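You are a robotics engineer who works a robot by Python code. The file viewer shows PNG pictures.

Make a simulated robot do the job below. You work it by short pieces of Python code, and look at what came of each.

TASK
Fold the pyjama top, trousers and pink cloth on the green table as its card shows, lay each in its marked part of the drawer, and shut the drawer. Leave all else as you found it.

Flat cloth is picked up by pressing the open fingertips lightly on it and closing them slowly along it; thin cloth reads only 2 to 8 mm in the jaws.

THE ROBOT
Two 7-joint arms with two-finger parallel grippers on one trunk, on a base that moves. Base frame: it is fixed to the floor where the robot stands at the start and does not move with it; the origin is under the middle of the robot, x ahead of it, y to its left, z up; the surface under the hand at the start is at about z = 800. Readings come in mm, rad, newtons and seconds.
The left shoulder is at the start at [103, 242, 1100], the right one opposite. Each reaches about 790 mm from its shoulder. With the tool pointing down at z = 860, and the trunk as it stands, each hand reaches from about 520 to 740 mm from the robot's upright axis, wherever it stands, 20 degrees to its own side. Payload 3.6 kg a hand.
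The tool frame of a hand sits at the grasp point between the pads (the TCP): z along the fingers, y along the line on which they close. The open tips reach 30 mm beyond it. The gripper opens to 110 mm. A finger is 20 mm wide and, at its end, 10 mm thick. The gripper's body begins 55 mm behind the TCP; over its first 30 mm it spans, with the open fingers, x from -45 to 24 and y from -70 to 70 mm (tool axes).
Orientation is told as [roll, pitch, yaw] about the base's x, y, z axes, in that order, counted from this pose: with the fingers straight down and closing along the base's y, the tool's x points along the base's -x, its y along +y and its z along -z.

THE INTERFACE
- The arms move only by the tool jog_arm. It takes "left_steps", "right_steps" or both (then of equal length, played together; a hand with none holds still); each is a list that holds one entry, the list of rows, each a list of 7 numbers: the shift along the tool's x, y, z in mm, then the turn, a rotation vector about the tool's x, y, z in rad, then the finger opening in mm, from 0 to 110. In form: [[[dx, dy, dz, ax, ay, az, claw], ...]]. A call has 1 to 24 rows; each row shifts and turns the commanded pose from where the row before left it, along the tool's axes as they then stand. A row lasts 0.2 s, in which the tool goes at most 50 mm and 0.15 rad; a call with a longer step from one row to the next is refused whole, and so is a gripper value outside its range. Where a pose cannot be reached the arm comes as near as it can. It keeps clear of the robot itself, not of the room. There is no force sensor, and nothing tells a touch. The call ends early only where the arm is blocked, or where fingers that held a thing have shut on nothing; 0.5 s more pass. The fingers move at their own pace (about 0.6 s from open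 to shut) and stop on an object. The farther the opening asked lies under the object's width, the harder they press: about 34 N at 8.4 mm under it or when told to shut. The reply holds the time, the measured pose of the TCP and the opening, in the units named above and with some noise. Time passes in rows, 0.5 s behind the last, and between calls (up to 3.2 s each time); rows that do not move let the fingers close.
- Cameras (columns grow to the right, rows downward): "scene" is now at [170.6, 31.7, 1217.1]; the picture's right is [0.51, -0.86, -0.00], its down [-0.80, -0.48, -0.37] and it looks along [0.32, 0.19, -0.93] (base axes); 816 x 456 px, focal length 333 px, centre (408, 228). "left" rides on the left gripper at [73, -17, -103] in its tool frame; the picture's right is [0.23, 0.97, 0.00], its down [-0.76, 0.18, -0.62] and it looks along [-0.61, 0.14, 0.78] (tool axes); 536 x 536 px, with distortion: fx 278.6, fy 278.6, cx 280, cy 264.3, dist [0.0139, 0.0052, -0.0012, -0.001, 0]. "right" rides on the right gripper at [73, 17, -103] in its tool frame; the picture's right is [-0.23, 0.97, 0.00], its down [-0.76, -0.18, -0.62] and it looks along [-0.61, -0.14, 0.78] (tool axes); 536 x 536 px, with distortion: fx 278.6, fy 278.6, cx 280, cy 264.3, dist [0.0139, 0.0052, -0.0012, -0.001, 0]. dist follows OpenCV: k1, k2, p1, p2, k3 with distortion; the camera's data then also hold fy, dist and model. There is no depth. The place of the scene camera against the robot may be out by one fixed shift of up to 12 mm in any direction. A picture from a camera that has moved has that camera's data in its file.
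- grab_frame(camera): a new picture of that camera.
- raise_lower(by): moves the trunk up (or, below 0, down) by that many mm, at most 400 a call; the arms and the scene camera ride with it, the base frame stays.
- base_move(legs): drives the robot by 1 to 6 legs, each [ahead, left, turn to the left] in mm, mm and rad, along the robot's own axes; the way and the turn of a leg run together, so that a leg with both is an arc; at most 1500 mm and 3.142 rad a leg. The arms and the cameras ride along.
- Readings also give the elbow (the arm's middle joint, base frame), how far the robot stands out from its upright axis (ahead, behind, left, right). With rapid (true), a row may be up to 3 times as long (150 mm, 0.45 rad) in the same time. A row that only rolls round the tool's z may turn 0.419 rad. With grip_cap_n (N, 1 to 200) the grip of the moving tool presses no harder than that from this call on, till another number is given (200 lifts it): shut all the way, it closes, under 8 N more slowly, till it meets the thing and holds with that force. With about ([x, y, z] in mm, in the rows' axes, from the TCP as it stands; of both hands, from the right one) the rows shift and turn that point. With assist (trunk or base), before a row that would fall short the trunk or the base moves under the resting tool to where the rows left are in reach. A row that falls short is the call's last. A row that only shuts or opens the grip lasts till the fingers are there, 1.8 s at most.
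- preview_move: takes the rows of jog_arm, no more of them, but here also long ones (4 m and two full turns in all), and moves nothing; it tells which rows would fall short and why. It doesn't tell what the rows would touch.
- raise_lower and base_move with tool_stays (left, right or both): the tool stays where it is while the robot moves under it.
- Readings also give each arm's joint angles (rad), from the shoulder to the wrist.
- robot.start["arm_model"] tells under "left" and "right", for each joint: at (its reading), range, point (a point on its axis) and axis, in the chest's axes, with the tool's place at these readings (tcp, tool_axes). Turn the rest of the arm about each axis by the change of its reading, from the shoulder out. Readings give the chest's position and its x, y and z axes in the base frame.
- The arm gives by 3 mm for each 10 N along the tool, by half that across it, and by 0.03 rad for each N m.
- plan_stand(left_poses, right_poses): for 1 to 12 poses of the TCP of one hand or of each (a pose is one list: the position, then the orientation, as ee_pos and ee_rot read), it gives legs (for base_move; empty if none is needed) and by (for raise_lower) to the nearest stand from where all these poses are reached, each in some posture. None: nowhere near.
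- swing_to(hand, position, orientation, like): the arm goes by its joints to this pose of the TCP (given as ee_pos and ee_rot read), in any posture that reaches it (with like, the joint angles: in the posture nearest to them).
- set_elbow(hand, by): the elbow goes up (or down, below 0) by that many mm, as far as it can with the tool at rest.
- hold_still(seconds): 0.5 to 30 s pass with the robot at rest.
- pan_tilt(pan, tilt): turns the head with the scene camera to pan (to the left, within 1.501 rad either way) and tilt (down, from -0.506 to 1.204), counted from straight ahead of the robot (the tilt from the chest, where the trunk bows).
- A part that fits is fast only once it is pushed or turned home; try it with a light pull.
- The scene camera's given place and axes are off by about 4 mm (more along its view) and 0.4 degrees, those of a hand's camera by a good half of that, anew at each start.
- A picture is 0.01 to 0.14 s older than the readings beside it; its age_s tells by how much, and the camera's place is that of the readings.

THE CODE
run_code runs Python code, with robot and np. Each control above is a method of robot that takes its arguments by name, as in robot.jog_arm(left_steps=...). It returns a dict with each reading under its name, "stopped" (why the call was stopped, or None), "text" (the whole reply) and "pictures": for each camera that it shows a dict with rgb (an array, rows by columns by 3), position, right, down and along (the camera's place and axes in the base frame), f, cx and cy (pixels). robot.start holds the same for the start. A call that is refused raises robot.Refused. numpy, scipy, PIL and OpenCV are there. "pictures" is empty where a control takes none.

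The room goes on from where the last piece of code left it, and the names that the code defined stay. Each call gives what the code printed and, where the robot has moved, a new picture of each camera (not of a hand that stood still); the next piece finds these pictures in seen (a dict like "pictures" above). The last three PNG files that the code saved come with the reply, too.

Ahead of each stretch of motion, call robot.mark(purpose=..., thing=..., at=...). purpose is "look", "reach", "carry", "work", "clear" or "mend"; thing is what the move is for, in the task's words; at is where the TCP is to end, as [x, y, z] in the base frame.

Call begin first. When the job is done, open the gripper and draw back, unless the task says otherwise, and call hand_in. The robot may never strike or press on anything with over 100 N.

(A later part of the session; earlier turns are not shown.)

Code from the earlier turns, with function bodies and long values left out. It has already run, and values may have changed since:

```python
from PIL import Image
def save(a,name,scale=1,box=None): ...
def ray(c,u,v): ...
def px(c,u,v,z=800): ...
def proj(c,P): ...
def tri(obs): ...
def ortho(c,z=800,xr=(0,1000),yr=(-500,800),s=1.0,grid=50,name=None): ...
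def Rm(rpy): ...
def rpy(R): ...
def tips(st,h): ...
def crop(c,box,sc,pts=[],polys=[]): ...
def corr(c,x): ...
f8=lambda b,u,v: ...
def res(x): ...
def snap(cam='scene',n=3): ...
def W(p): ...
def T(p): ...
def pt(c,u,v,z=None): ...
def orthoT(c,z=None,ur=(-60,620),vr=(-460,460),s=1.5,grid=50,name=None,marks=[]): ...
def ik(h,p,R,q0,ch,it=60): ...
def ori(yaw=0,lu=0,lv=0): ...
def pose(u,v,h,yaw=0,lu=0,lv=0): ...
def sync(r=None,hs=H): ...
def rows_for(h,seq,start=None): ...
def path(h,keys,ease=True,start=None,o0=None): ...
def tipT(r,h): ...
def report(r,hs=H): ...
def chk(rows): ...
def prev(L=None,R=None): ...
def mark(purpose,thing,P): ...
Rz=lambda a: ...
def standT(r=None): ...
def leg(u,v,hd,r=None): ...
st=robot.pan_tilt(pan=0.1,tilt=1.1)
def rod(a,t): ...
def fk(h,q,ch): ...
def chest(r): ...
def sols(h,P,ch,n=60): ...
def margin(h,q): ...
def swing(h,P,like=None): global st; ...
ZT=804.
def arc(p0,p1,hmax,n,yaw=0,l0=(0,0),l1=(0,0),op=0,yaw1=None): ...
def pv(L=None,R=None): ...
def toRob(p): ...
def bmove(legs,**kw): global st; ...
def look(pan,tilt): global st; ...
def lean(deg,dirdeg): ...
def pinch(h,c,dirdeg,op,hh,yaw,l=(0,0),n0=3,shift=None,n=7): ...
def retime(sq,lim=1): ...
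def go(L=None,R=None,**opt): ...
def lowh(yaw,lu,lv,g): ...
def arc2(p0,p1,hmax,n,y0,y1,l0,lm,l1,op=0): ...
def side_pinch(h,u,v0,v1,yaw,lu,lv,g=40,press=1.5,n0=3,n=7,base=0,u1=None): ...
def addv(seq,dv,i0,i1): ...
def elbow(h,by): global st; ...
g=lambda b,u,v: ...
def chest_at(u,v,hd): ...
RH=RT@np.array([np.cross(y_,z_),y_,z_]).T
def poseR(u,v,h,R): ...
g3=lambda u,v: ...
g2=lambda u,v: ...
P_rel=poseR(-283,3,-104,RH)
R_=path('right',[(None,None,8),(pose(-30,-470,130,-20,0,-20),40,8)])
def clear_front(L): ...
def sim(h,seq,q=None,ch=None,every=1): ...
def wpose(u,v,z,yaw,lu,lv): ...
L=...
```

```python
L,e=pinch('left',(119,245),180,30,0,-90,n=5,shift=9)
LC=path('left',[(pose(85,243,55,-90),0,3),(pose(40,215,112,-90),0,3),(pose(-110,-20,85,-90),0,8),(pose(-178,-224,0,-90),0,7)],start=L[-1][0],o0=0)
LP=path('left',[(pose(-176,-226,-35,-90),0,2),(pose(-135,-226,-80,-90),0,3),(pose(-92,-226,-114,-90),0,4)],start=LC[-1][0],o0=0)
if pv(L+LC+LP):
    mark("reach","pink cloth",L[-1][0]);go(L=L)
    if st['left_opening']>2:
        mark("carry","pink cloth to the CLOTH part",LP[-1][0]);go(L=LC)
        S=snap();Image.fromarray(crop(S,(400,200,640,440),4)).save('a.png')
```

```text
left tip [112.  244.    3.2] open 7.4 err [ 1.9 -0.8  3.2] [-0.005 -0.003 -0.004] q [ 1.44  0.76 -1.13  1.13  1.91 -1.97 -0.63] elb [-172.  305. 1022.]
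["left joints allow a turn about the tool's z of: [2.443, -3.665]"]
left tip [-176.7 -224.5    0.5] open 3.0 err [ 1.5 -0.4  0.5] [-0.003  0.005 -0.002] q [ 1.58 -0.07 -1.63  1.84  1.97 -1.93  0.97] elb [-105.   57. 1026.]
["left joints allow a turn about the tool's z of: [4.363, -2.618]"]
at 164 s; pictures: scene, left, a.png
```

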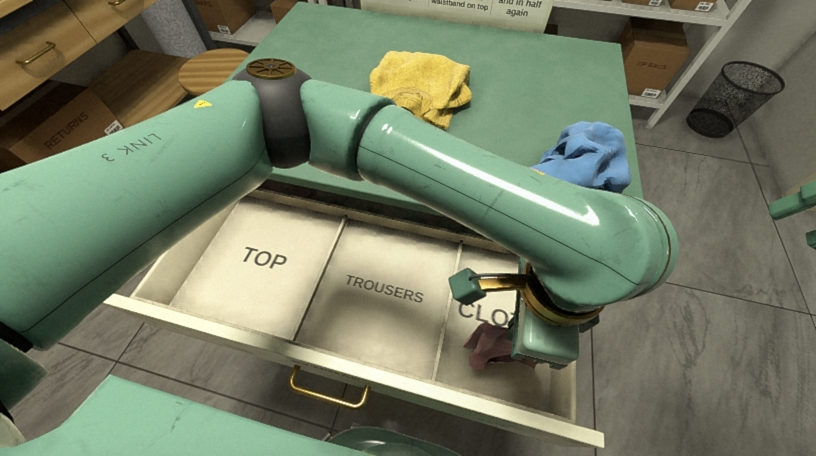

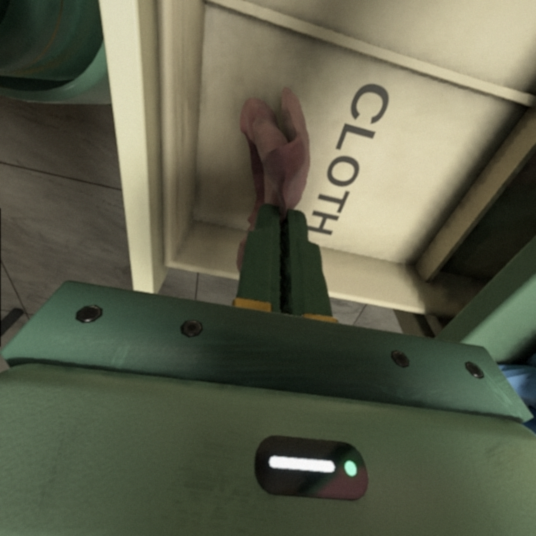

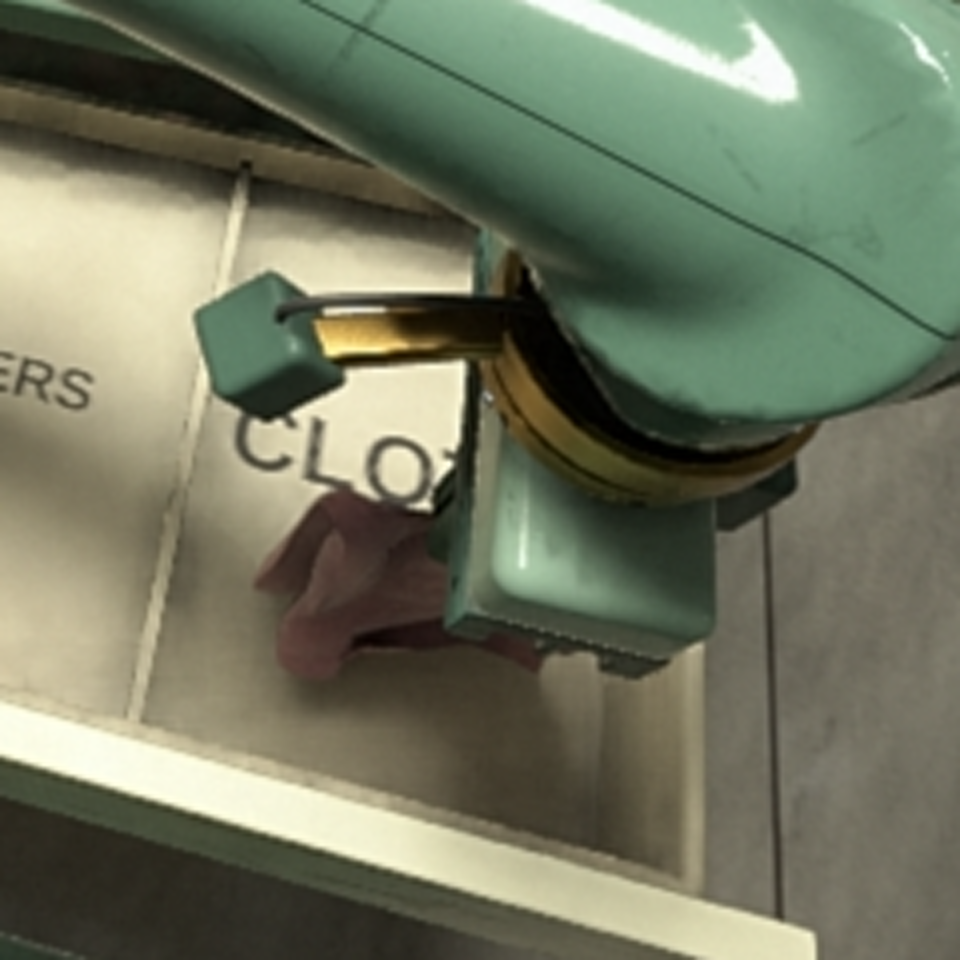

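```python
CL=snap('left');g4=lambda u,v:(400+u/4-.5,200+v/4-.5)
for a_,b_ in(((287,88),(256,585)),((250,100),(300,668)),((303,137),(335,492))):
    p,e=tri([(CL,*a_),(S,*g4(*b_))]);print((T(p)-[0,0,ZT]).round(),e)
Image.fromarray(crop(CL,(200,60,360,280),5)).save('a.png')
```

```text
[-185. -173.  -79.] [array([ 0.2, -1. ]), array([0.4, 0.1])]
[-207. -190.  -89.] [array([-0.3,  5.3]), array([-2.2, -0.3])]
[-178. -179.   20.] [array([0.7, 6.9]), array([-2. ,  0.4])]
at 164 s; pictures: a.png
```

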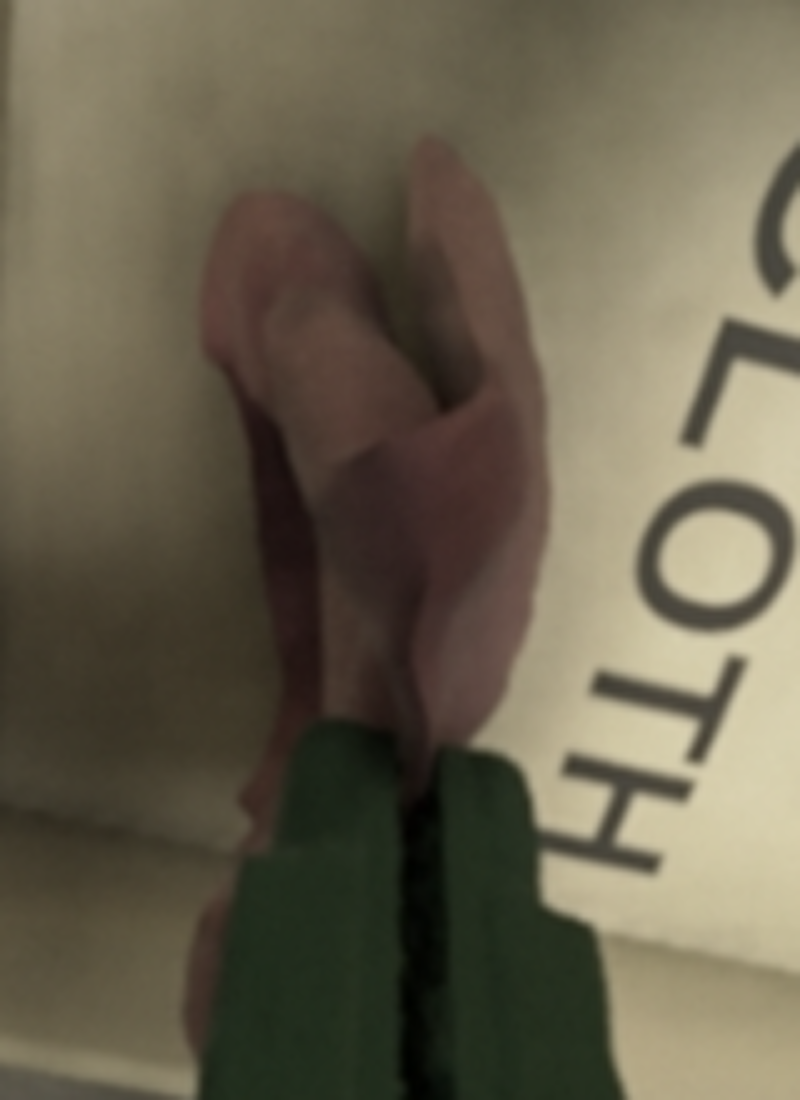

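```python
LP=path('left',[(pose(-176,-226,-30,-90),0,2),(pose(-145,-226,-60,-90),0,3),(pose(-116,-226,-90,-90),0,3),(pose(-92,-226,-114,-90),0,3)])
go(L=LP)
CL=snap('left');a1=crop(CL,(130,60,400,330),3)
L=path('left',[(pose(-92,-226,-113,-90),26,3),(pose(-95,-222,-60,-90),28,3),(pose(-80,-150,40,-75),36,5),(pose(-20,-60,110,-45,-10,5),44,5)])
if pv(L):
    mark("clear","pink cloth",L[-1][0]);go(L=L)
S=snap(n=5);Image.fromarray(np.hstack([a1,orthoT(S,z=686,ur=(-250,20),vr=(-350,-80),s=3)])).save('a.png')
```

```text
left tip [ -91.  -226.2 -114.1] open 3.0 err [ 1.  -0.1 -0.1] [-0.003  0.002 -0.   ] q [ 1.31 -0.07 -1.63  1.4   1.64 -1.77  0.49] elb [-134.   58.  952.]
["left joints allow a turn about the tool's z of: [3.491, -2.443]"]
left tip [-19.8 -60.8 109.4] open 43.7 err [ 0.3 -0.7 -0.5] [-0.002  0.005  0.   ] q [ 1.83  0.53 -1.49  1.97  2.06 -1.86  1.25] elb [-121.  241. 1107.]
["left joints allow a turn about the tool's z of: [4.712, -2.443]"]
at 171 s; pictures: scene, left, a.png
```

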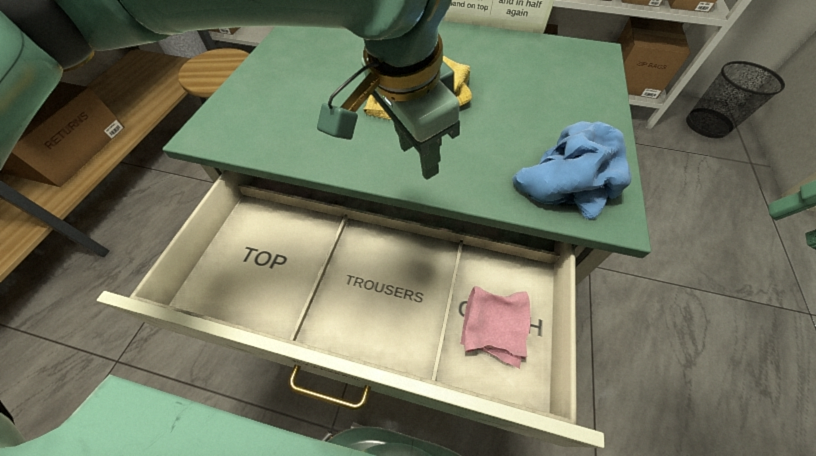

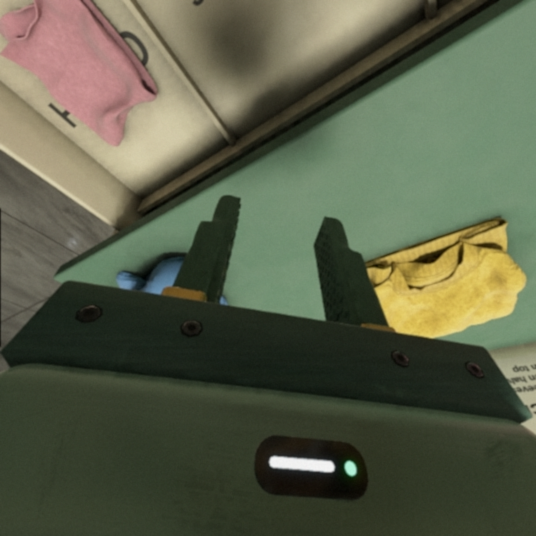

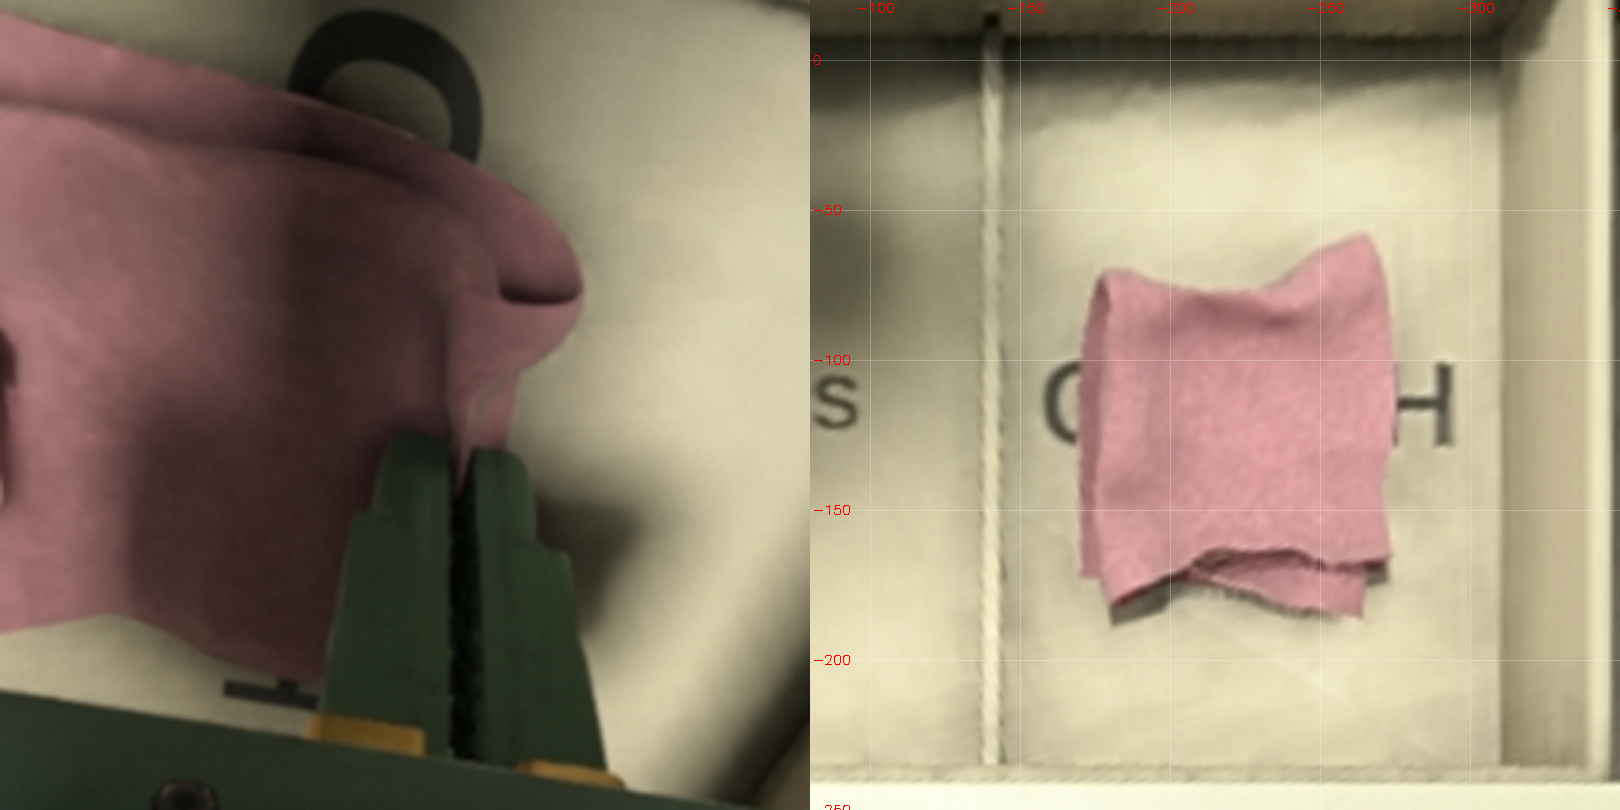

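```python
mark("reach","pyjama top",pose(237,85,40))
bmove([leg(-475,100,0)]);look(0,1.0)
S=snap(n=5);orthoT(S,z=680,ur=(-330,100),vr=(-420,420),s=1.5,name='a.png');orthoT(S,z=815,ur=(100,420),vr=(-170,170),s=3,name='b.png')
```

```text
t 173.2 stand [-481.4  103.3    0.5] stopped None
['stands out: [530.0, 330.0, 440.0, 600.0]']
left [ 11.2 179.2 108.8]
right [   5.  -230.3  130.3]
at 174 s; pictures: scene, right, left, a.png, b.png
```

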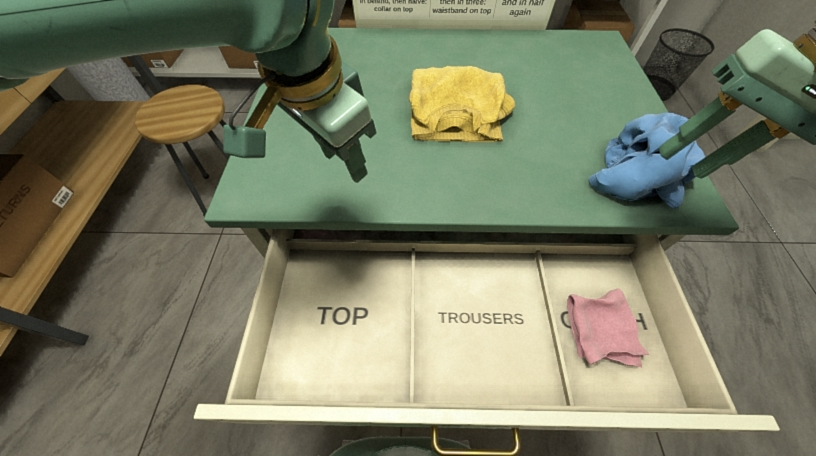

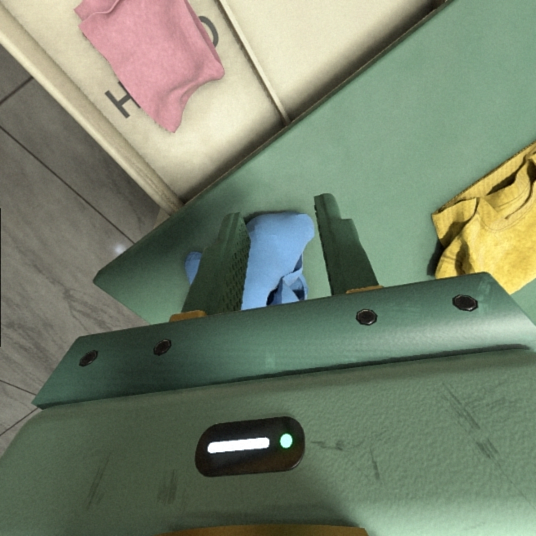

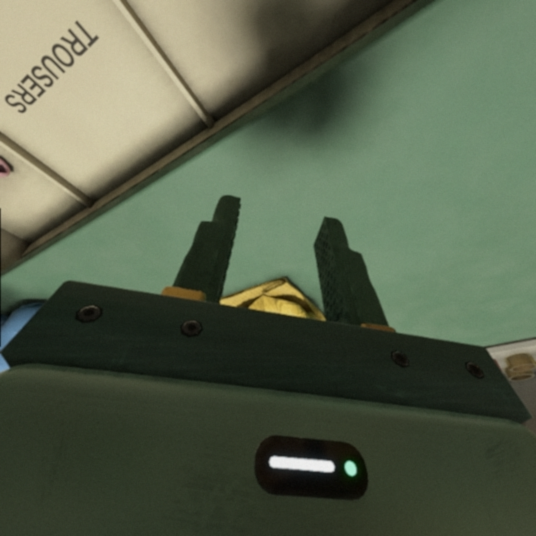

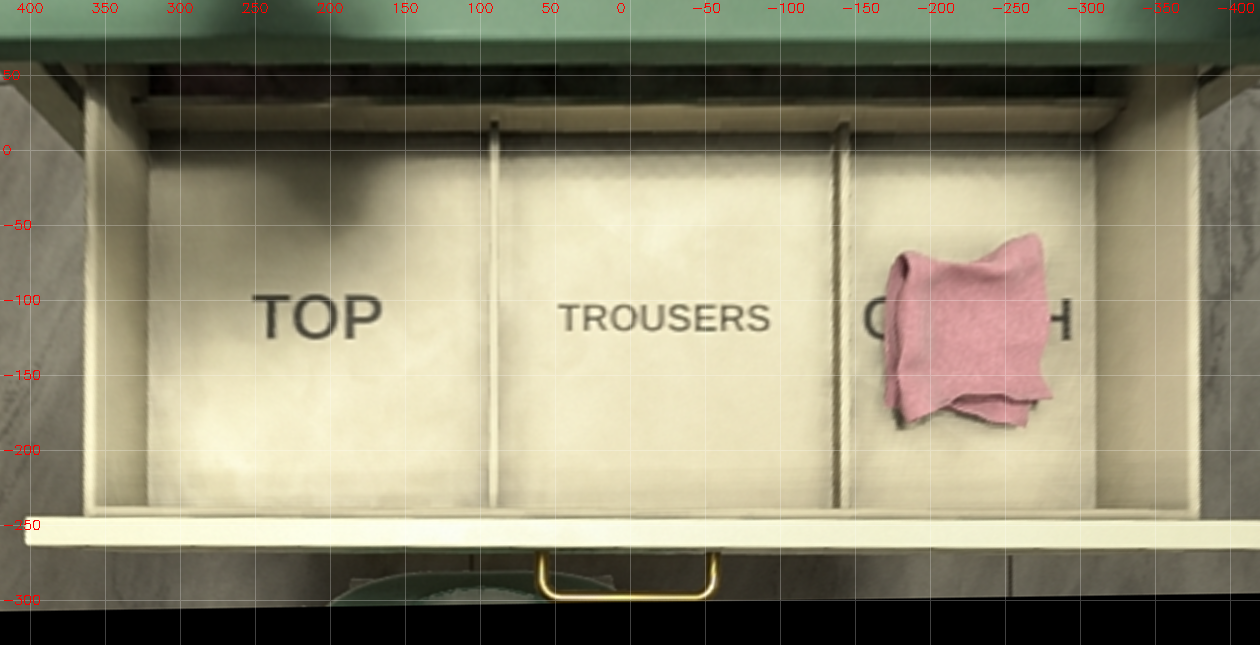

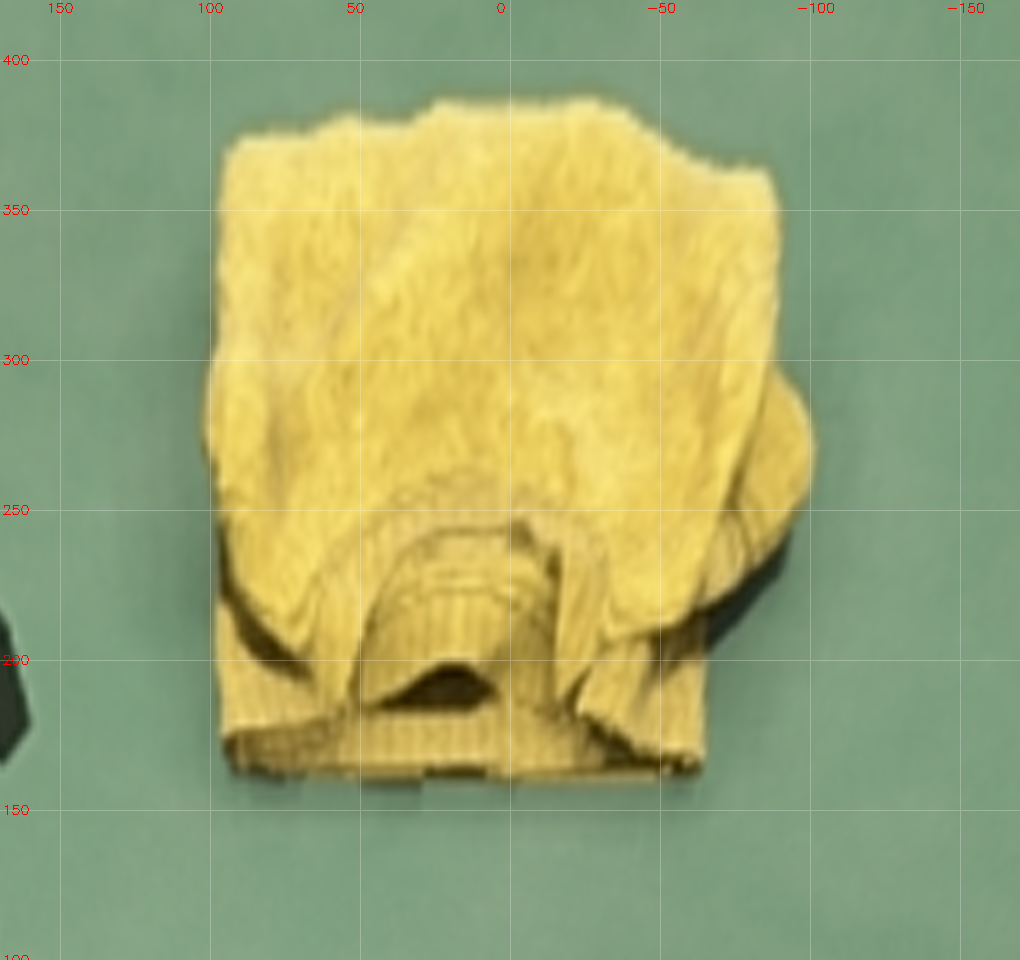

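```python
L=path('left',[(pose(170,125,95,-8,-24,15),55,6),(pose(236,80,58,0,-27,18),55,4)])
R_=path('right',[(pose(165,-115,100,-5,-22,-18),60,6),(pose(236,-72,58,0,-27,-18),60,4)])
def two(keys,half,st0=None):
    "keys: (u,vc,h,lu,lvL,lvR,n); hands 'half' either side of vc"
    a=path('left',[(pose(u,vc+half,h,0,lu,lL),0,n) for u,vc,h,lu,lL,lR,n in keys],start=st0 and st0[0],o0=0)
    b=path('right',[(pose(u,vc-half,h,0,lu,-lR),0,n) for u,vc,h,lu,lL,lR,n in keys],start=st0 and st0[1],o0=0)
    return a,b
K=[(238,8,9,-27,18,18,2),(200,30,45,-20,18,18,4),(40,190,45,-12,10,24,8),(-80,203,-10,-8,3,28,5),(-160,203,-106,-6,2,28,5)]
a_,b_=two(K,60,(L[-1][0],R_[-1][0]))
if pv(L+a_,R_+b_):
    go(L=L,R=R_)
    CL=snap('left');CR=snap('right')
    Image.fromarray(np.hstack([orthoT(c,z=815,ur=(130,380),vr=(-130,130),s=3.2,grid=25) for c in(CL,CR)])).save('a.png')
```

```text
left tip [236.9  80.3  59. ] open 54.8 err [0.9 0.2 1. ] [ 0.    -0.001  0.   ] q [ 1.6   0.1  -1.35  1.01  1.48 -1.28  1.27] elb [ -68.  349. 1041.]
right tip [235.8 -72.4  58.5] open 59.6 err [-0.2 -0.4  0.5] [ 0.001  0.002 -0.005] q [ 1.57  0.62 -1.33  1.31 -2.18  1.24 -2.8 ] elb [-106. -294. 1041.]
["left joints allow a turn about the tool's z of: [4.189, -1.745]", "right joints allow a turn about the tool's z of: [6.109, -0.175]"]
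at 178 s; pictures: scene, right, left, a.png
```

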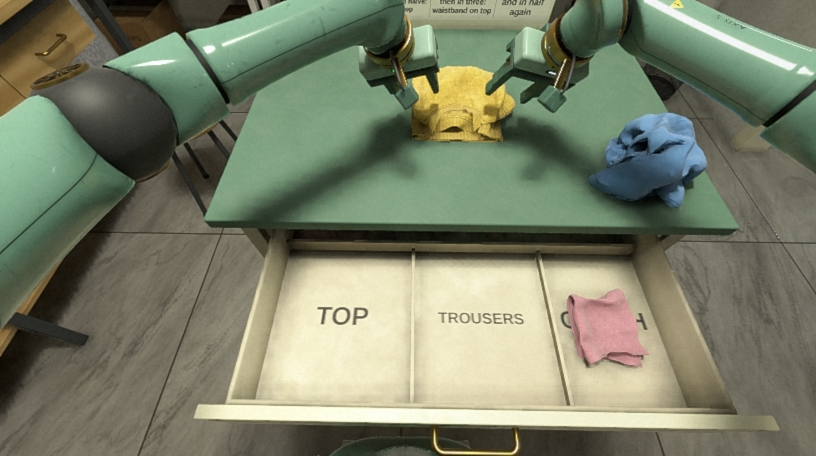

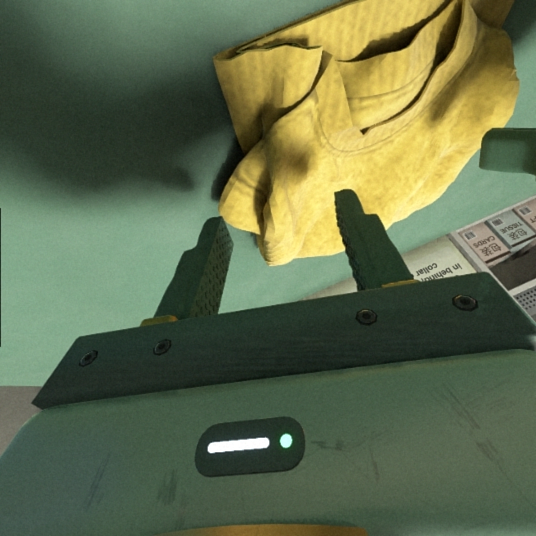

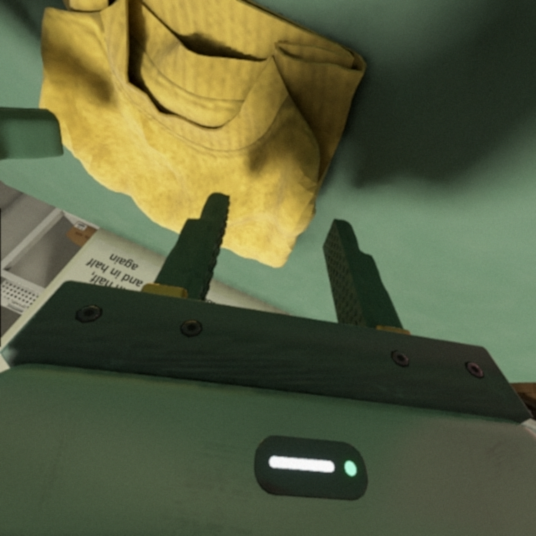

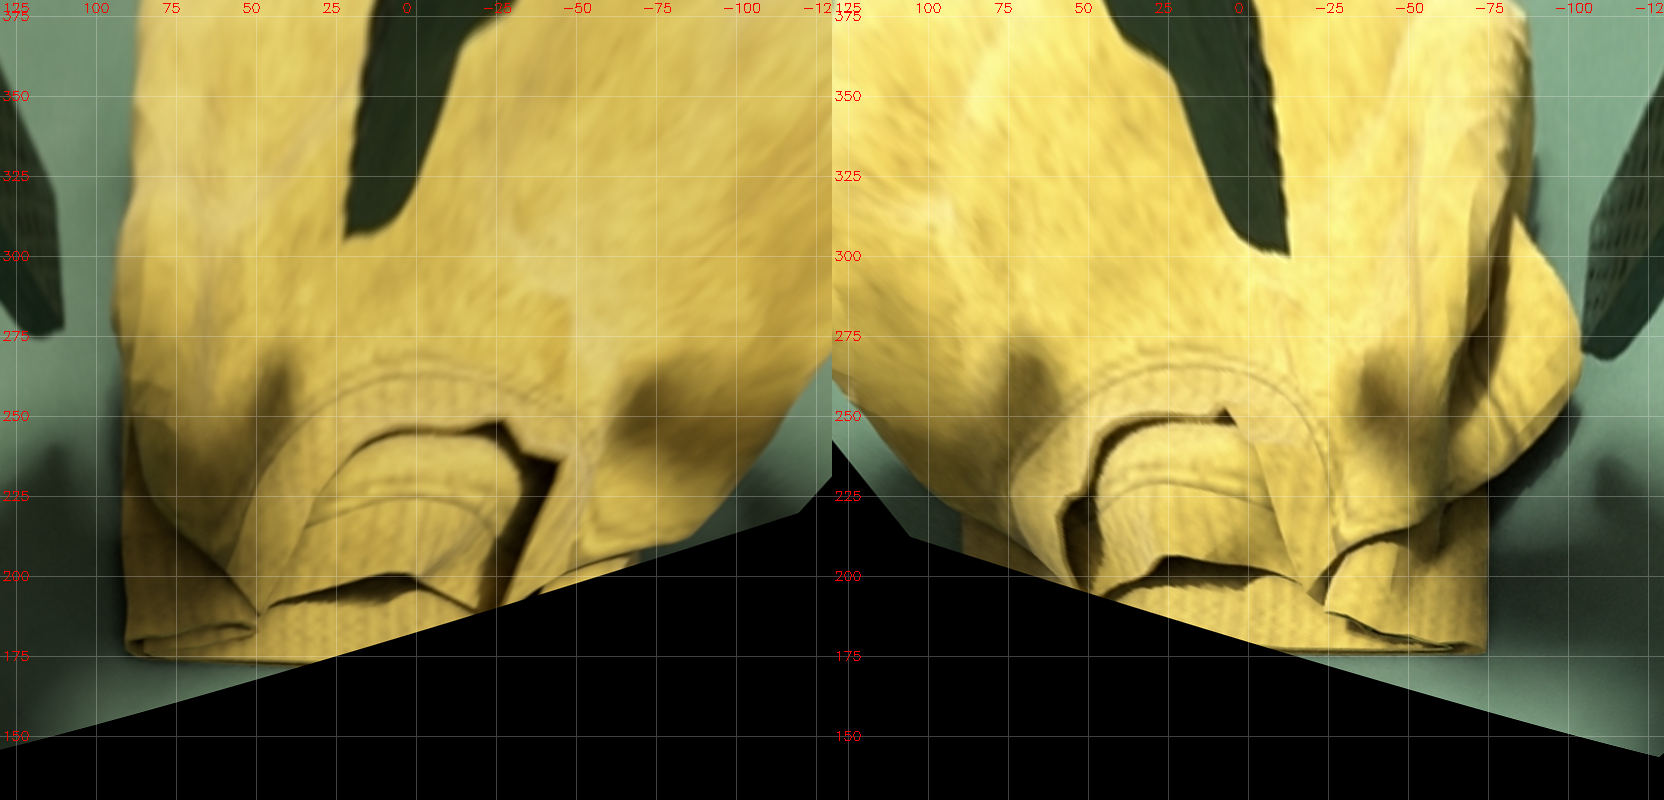

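```python
L=side_pinch('left',243,75,63,0,-27,18,g=46,press=0.5,n=8,n0=4);R_=side_pinch('right',243,-73.5,-52,0,-27,-20,g=68,press=1.5,n=8,n0=4)
K=[(225,8,42,-24,18,20,4)]
a_,b_=two(K,59,(L[-1][0],R_[-1][0]))
if pv(L+a_,R_+b_):
    mark("reach","pyjama top, both sides",L[-1][0]);go(L=L,R=R_)
    mark("carry","pyjama top to the TOP part",pose(-160,263,-106));go(L=a_,R=b_)
    S=snap();Image.fromarray(crop(S,(380,40,540,170),6)).save('a.png')
```

```text
left tip [243.3  63.7  10.5] open 7.8 err [0.2 0.7 3.8] [-0.002 -0.004  0.001] q [ 1.53  0.   -1.36  0.84  1.4  -1.15  1.17] elb [ -74.  319. 1019.]
right tip [243.1 -52.7   8.8] open 6.7 err [ 0.1 -0.6  2.9] [ 0.    -0.    -0.005] q [ 1.48  0.54 -1.32  1.2  -2.17  1.12 -2.8 ] elb [-103. -273. 1014.]
["left joints allow a turn about the tool's z of: [4.189, -1.92]", "right joints allow a turn about the tool's z of: [6.109, -0.175]"]
left tip [225.8  66.9  43.4] open 7.0 err [ 0.7 -0.1  1.3] [-0.003 -0.004  0.002] q [ 1.57  0.06 -1.33  0.97  1.48 -1.31  1.27] elb [ -70.  336. 1033.]
right tip [225.7 -51.   42. ] open 6.3 err [ 0.7 -0.1 -0. ] [0.003 0.001 0.001] q [ 1.55  0.59 -1.34  1.3  -2.13  1.23 -2.8 ] elb [-103. -286. 1034.]
["left joints allow a turn about the tool's z of: [4.189, -1.745]", "right joints allow a turn about the tool's z of: [6.109, -0.175]"]
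at 183 s; pictures: scene, right, left, a.png
```

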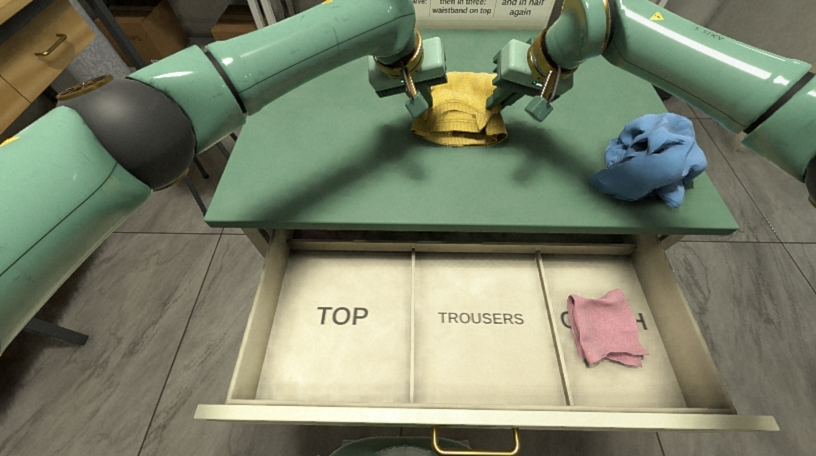

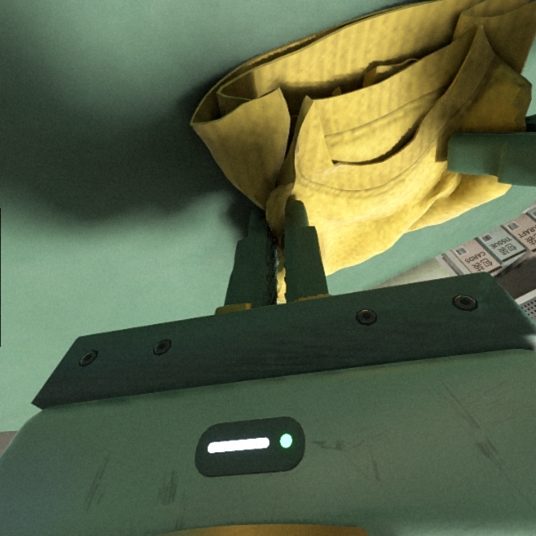

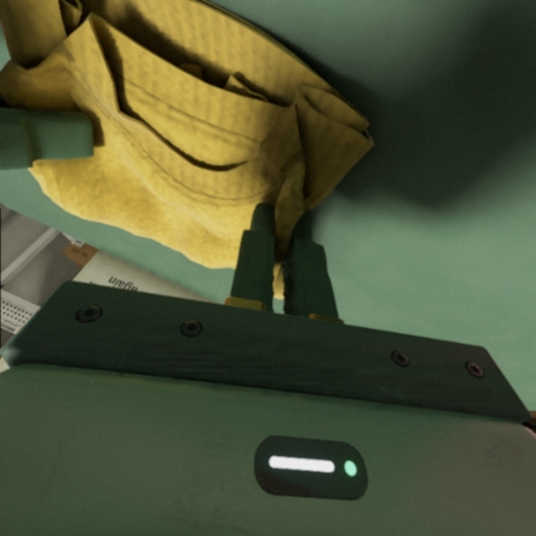

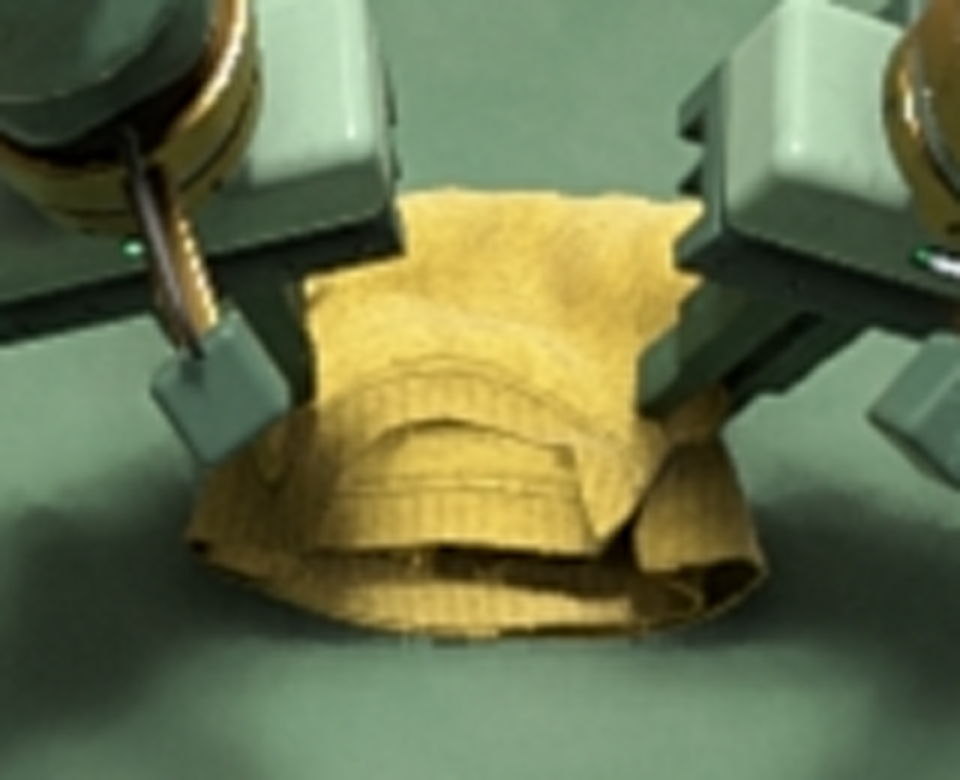

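```python
K=[(200,45,68,-20,15,21,3),(130,170,72,-12,9,25,5),(50,201,66,-4,4,29,4),(-40,201,45,2,3,30,4)]
a_,b_=two(K,64)
K2=[(-72,201,-20,6,3,30,4),(-98,201,-66,8,3,30,3),(-140,201,-78,6,3,30,3),(-141,201,-108,-3,3,30,3)]
a2,b2=two(K2,64,(a_[-1][0],b_[-1][0]))
if pv(a_+a2,b_+b2):
    go(L=a_,R=b_)
    S=snap();Image.fromarray(crop(S,(220,100,480,360),4)).save('a.png')
```

```text
left tip [-40.1 265.3  46.7] open 7.4 err [-0.1  0.4  1.7] [-0.005 -0.003 -0.001] q [ 1.7   0.79 -1.55  2.1   2.11 -1.84  1.88] elb [-139.  548. 1075.]
right tip [-39.3 137.2  44.4] open 6.3 err [ 0.5  0.3 -0.6] [-0.004 -0.005 -0.005] q [ 1.43  0.47 -1.34  1.96 -2.19  1.46 -2.13] elb [ -98. -252.  997.]
["left joints allow a turn about the tool's z of: [5.411, -1.222]", "right joints allow a turn about the tool's z of: [5.585, -1.047]"]
at 193 s; pictures: scene, right, left, a.png
```

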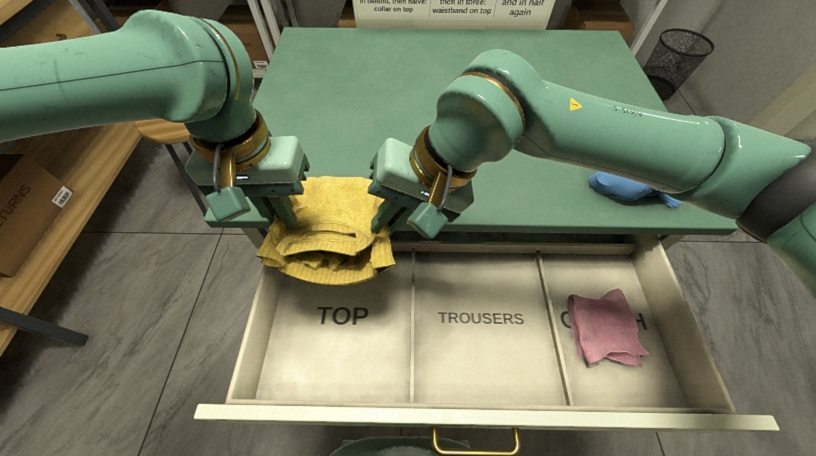

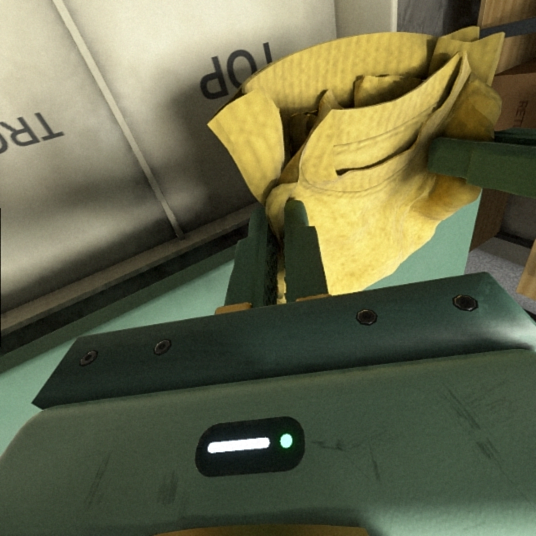

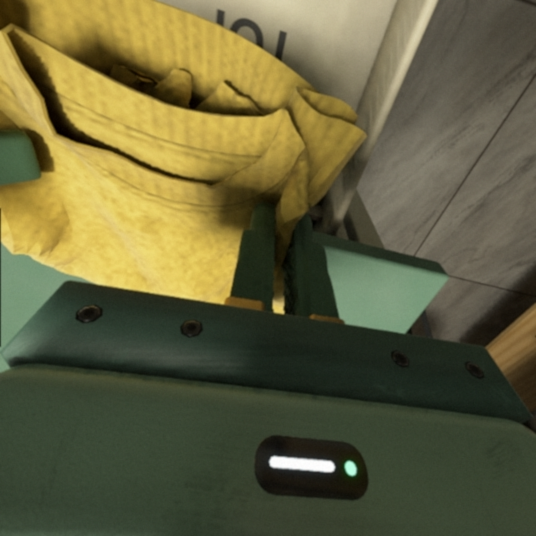

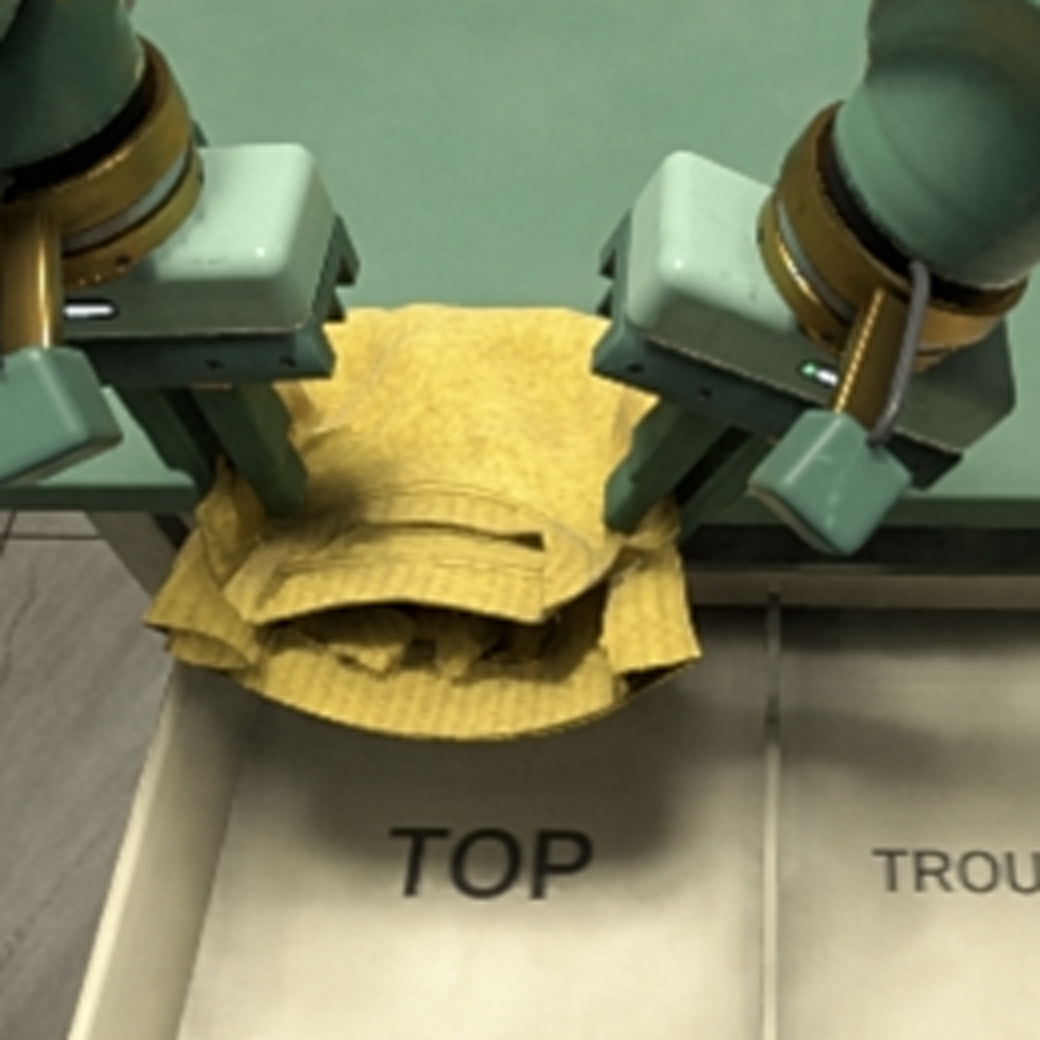

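```python
go(L=a2[:10],R=b2[:10])
S=snap();Image.fromarray(crop(S,(220,180,480,420),4)).save('a.png')
```

```text
left tip [-139.7  263.8  -76.7] open 7.4 err [ 0.3 -1.   1.3] [-0.005  0.001  0.002] q [ 1.38  0.83 -1.69  2.26  1.68 -1.66  1.96] elb [-168.  557.  999.]
right tip [-139.7  137.4  -78.5] open 6.3 err [ 0.3  0.4 -0.5] [ 0.004  0.001 -0.   ] q [ 1.12  0.5  -1.5   2.08 -2.46  1.3  -1.98] elb [-148. -261.  918.]
["left joints allow a turn about the tool's z of: [4.887, -1.047]", "right joints allow a turn about the tool's z of: [5.411, -2.793]"]
at 201 s; pictures: scene, right, left, a.png
```

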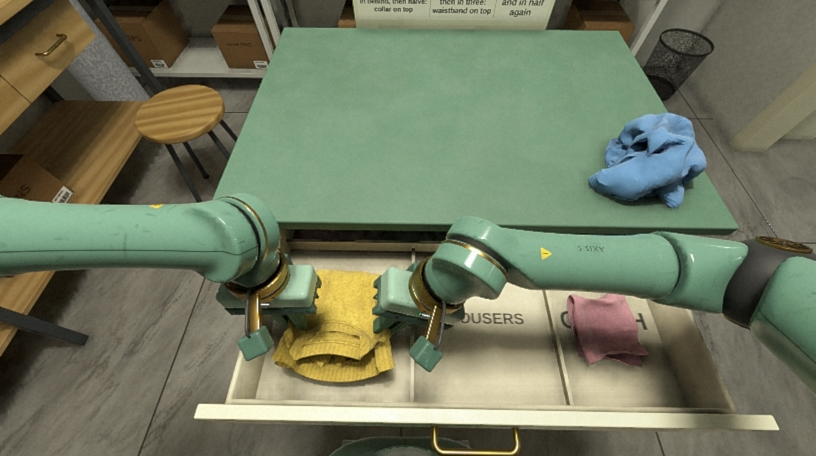

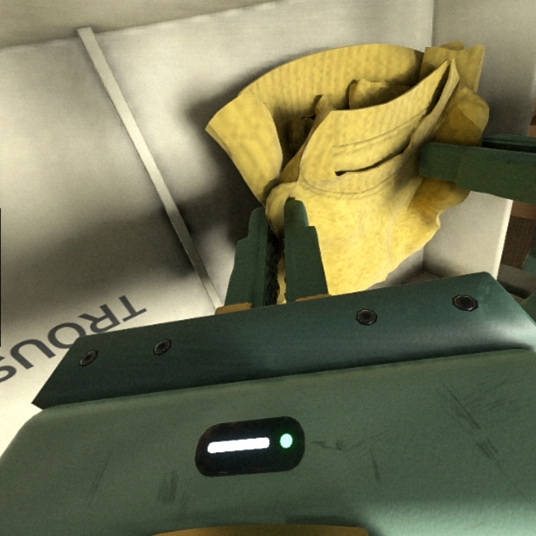

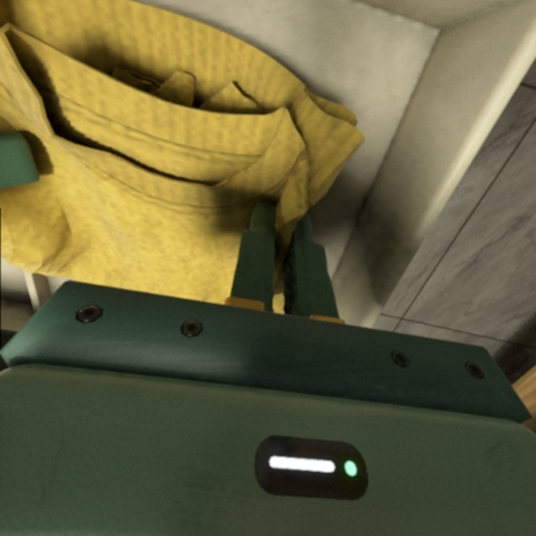

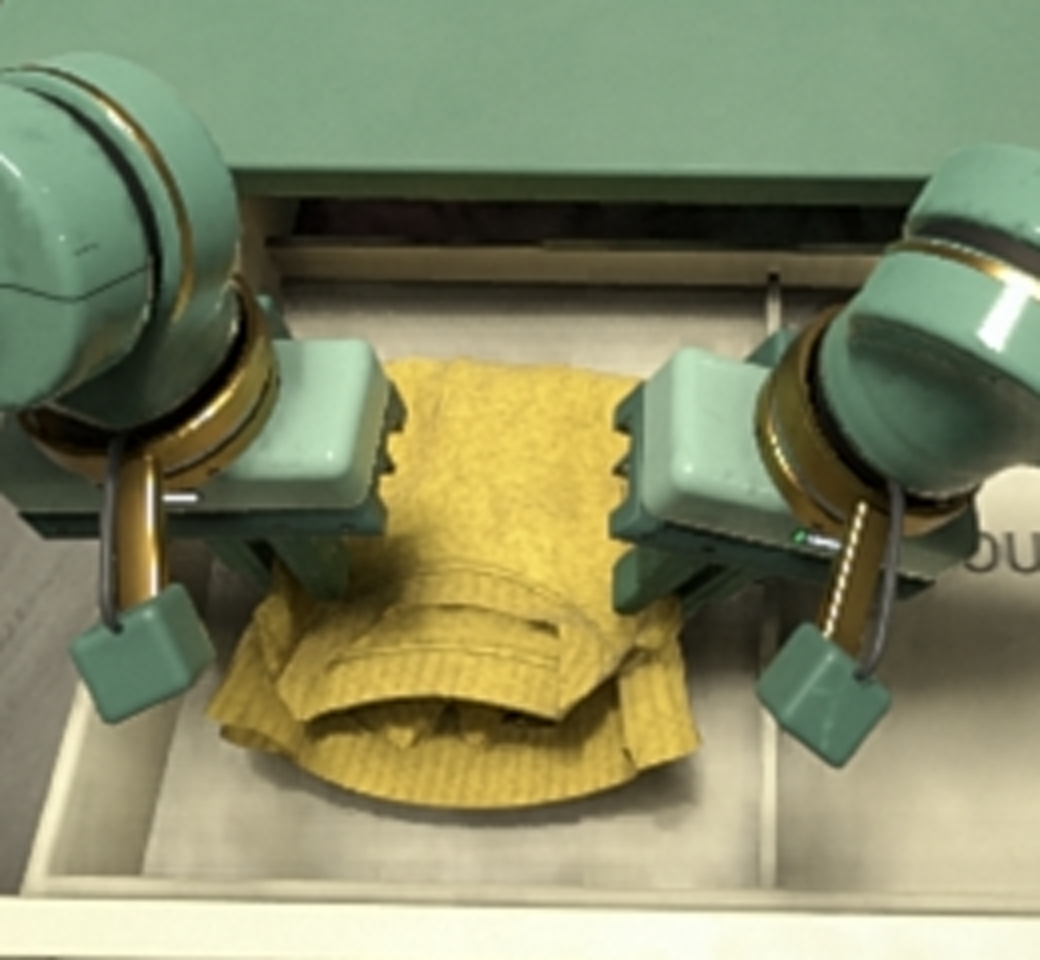

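```python
a3,b3=two([(-142,201,-109,-10,3,30,3)],64)
L=a3+path('left',[(pose(-142,274,-108,0,-10,3),28,3),(pose(-146,280,-55,0,-8,3),30,3),(pose(-110,300,80,-10,0,5),36,6)],start=a3[-1][0],o0=6)
R_=b3+path('right',[(pose(-142,130,-106,0,-10,-30),24,3),(pose(-148,104,-58,0,-8,-28),26,3),(pose(-130,0,70,-25,0,-12),30,6)],start=b3[-1][0],o0=6)
L[:3]=[(p,0) for p,_ in L[:3]];R_[:3]=[(p,0) for p,_ in R_[:3]]
if pv(L,R_):
    go(L=L[:3],R=R_[:3]);mark("clear","pyjama top",L[-1][0]);go(L=L[3:],R=R_[3:])
    S=snap(n=5);orthoT(S,z=698,ur=(-270,40),vr=(40,360),s=3,name='a.png')
```

```text
left hand would fall short: row 10, 11 (row 10: joint 4 at its end (1 is at the shoulder); short by 11.0 mm and 0.017 rad; another posture of the arm reaches the last pose; with assist the robot looks for a place from which the rows are in reach)
right hand would fall short: row 3 (row 3: joint 5 at its end (1 is at the shoulder); short by 5.0 mm and 0.035 rad; another posture of the arm reaches the last pose; with assist the robot looks for a place from which the rows are in reach)
at 205 s; pictures: scene
```

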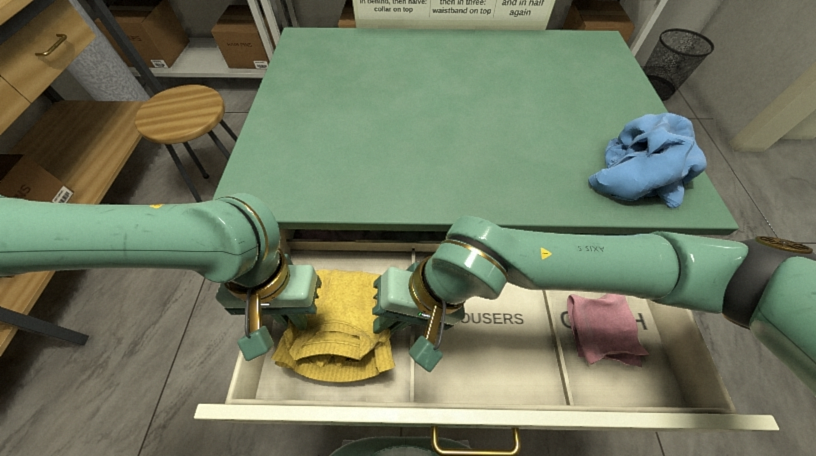

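```python
for lu in(-5,-2,0,2):
    a3,b3=two([(-142,201,-109,lu,3,30,3)],64)
    L=a3+path('left',[(pose(-142,274,-108,0,lu,3),28,3),(pose(-140,280,-55,0,lu,3),30,3),(pose(-60,300,80,-10,0,5),36,6)],start=a3[-1][0],o0=6)
    R_=b3+path('right',[(pose(-142,130,-106,0,lu,-30),24,3),(pose(-142,104,-58,0,lu,-28),26,3),(pose(-110,0,70,-25,0,-12),30,6)],start=b3[-1][0],o0=6)
    L[:3]=[(p,0) for p,_ in L[:3]];R_[:3]=[(p,0) for p,_ in R_[:3]]
    if pv(L,R_):
        print(lu);go(L=L[:3],R=R_[:3]);mark("clear","pyjama top",L[-1][0]);go(L=L[3:],R=R_[3:])
        S=snap(n=5);orthoT(S,z=698,ur=(-270,40),vr=(40,360),s=3,name='a.png');break
```

```text
-5
left tip [-141.6  264.4 -106.9] open 7.4 err [ 0.3 -0.5  2.1] [-0.003 -0.002  0.   ] q [ 1.25  0.84 -1.74  2.34  1.3  -1.65  2.08] elb [-186.  559.  973.]
right tip [-141.4  138.1 -108.9] open 6.3 err [0.7 1.2 0.1] [-0.003  0.003 -0.003] q [ 1.04  0.5  -1.58  2.12 -2.82  1.27 -1.84] elb [-165. -260.  898.]
["left joints allow a turn about the tool's z of: [5.411, -0.873]", "right joints allow a turn about the tool's z of: [4.887, -2.094]"]
left tip [-59.6 299.8  80.2] open 34.0 err [ 0.3 -0.1  0.2] [-0.005 -0.001 -0.001] q [ 1.75  0.96 -1.49  2.23  2.18 -1.85  1.67] elb [-176.  585. 1090.]
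right tip [-110.     1.3   69.6] open 29.6 err [-0.   1.2 -0.4] [ 0.003 -0.002 -0.002] q [ 1.51  0.75 -1.3   2.38 -2.29  1.9  -1.71] elb [-131. -329. 1035.]
["left joints allow a turn about the tool's z of: [5.236, -1.396]", "right joints allow a turn about the tool's z of: [5.236, -1.396]"]
at 214 s; pictures: scene, right, left, a.png
```

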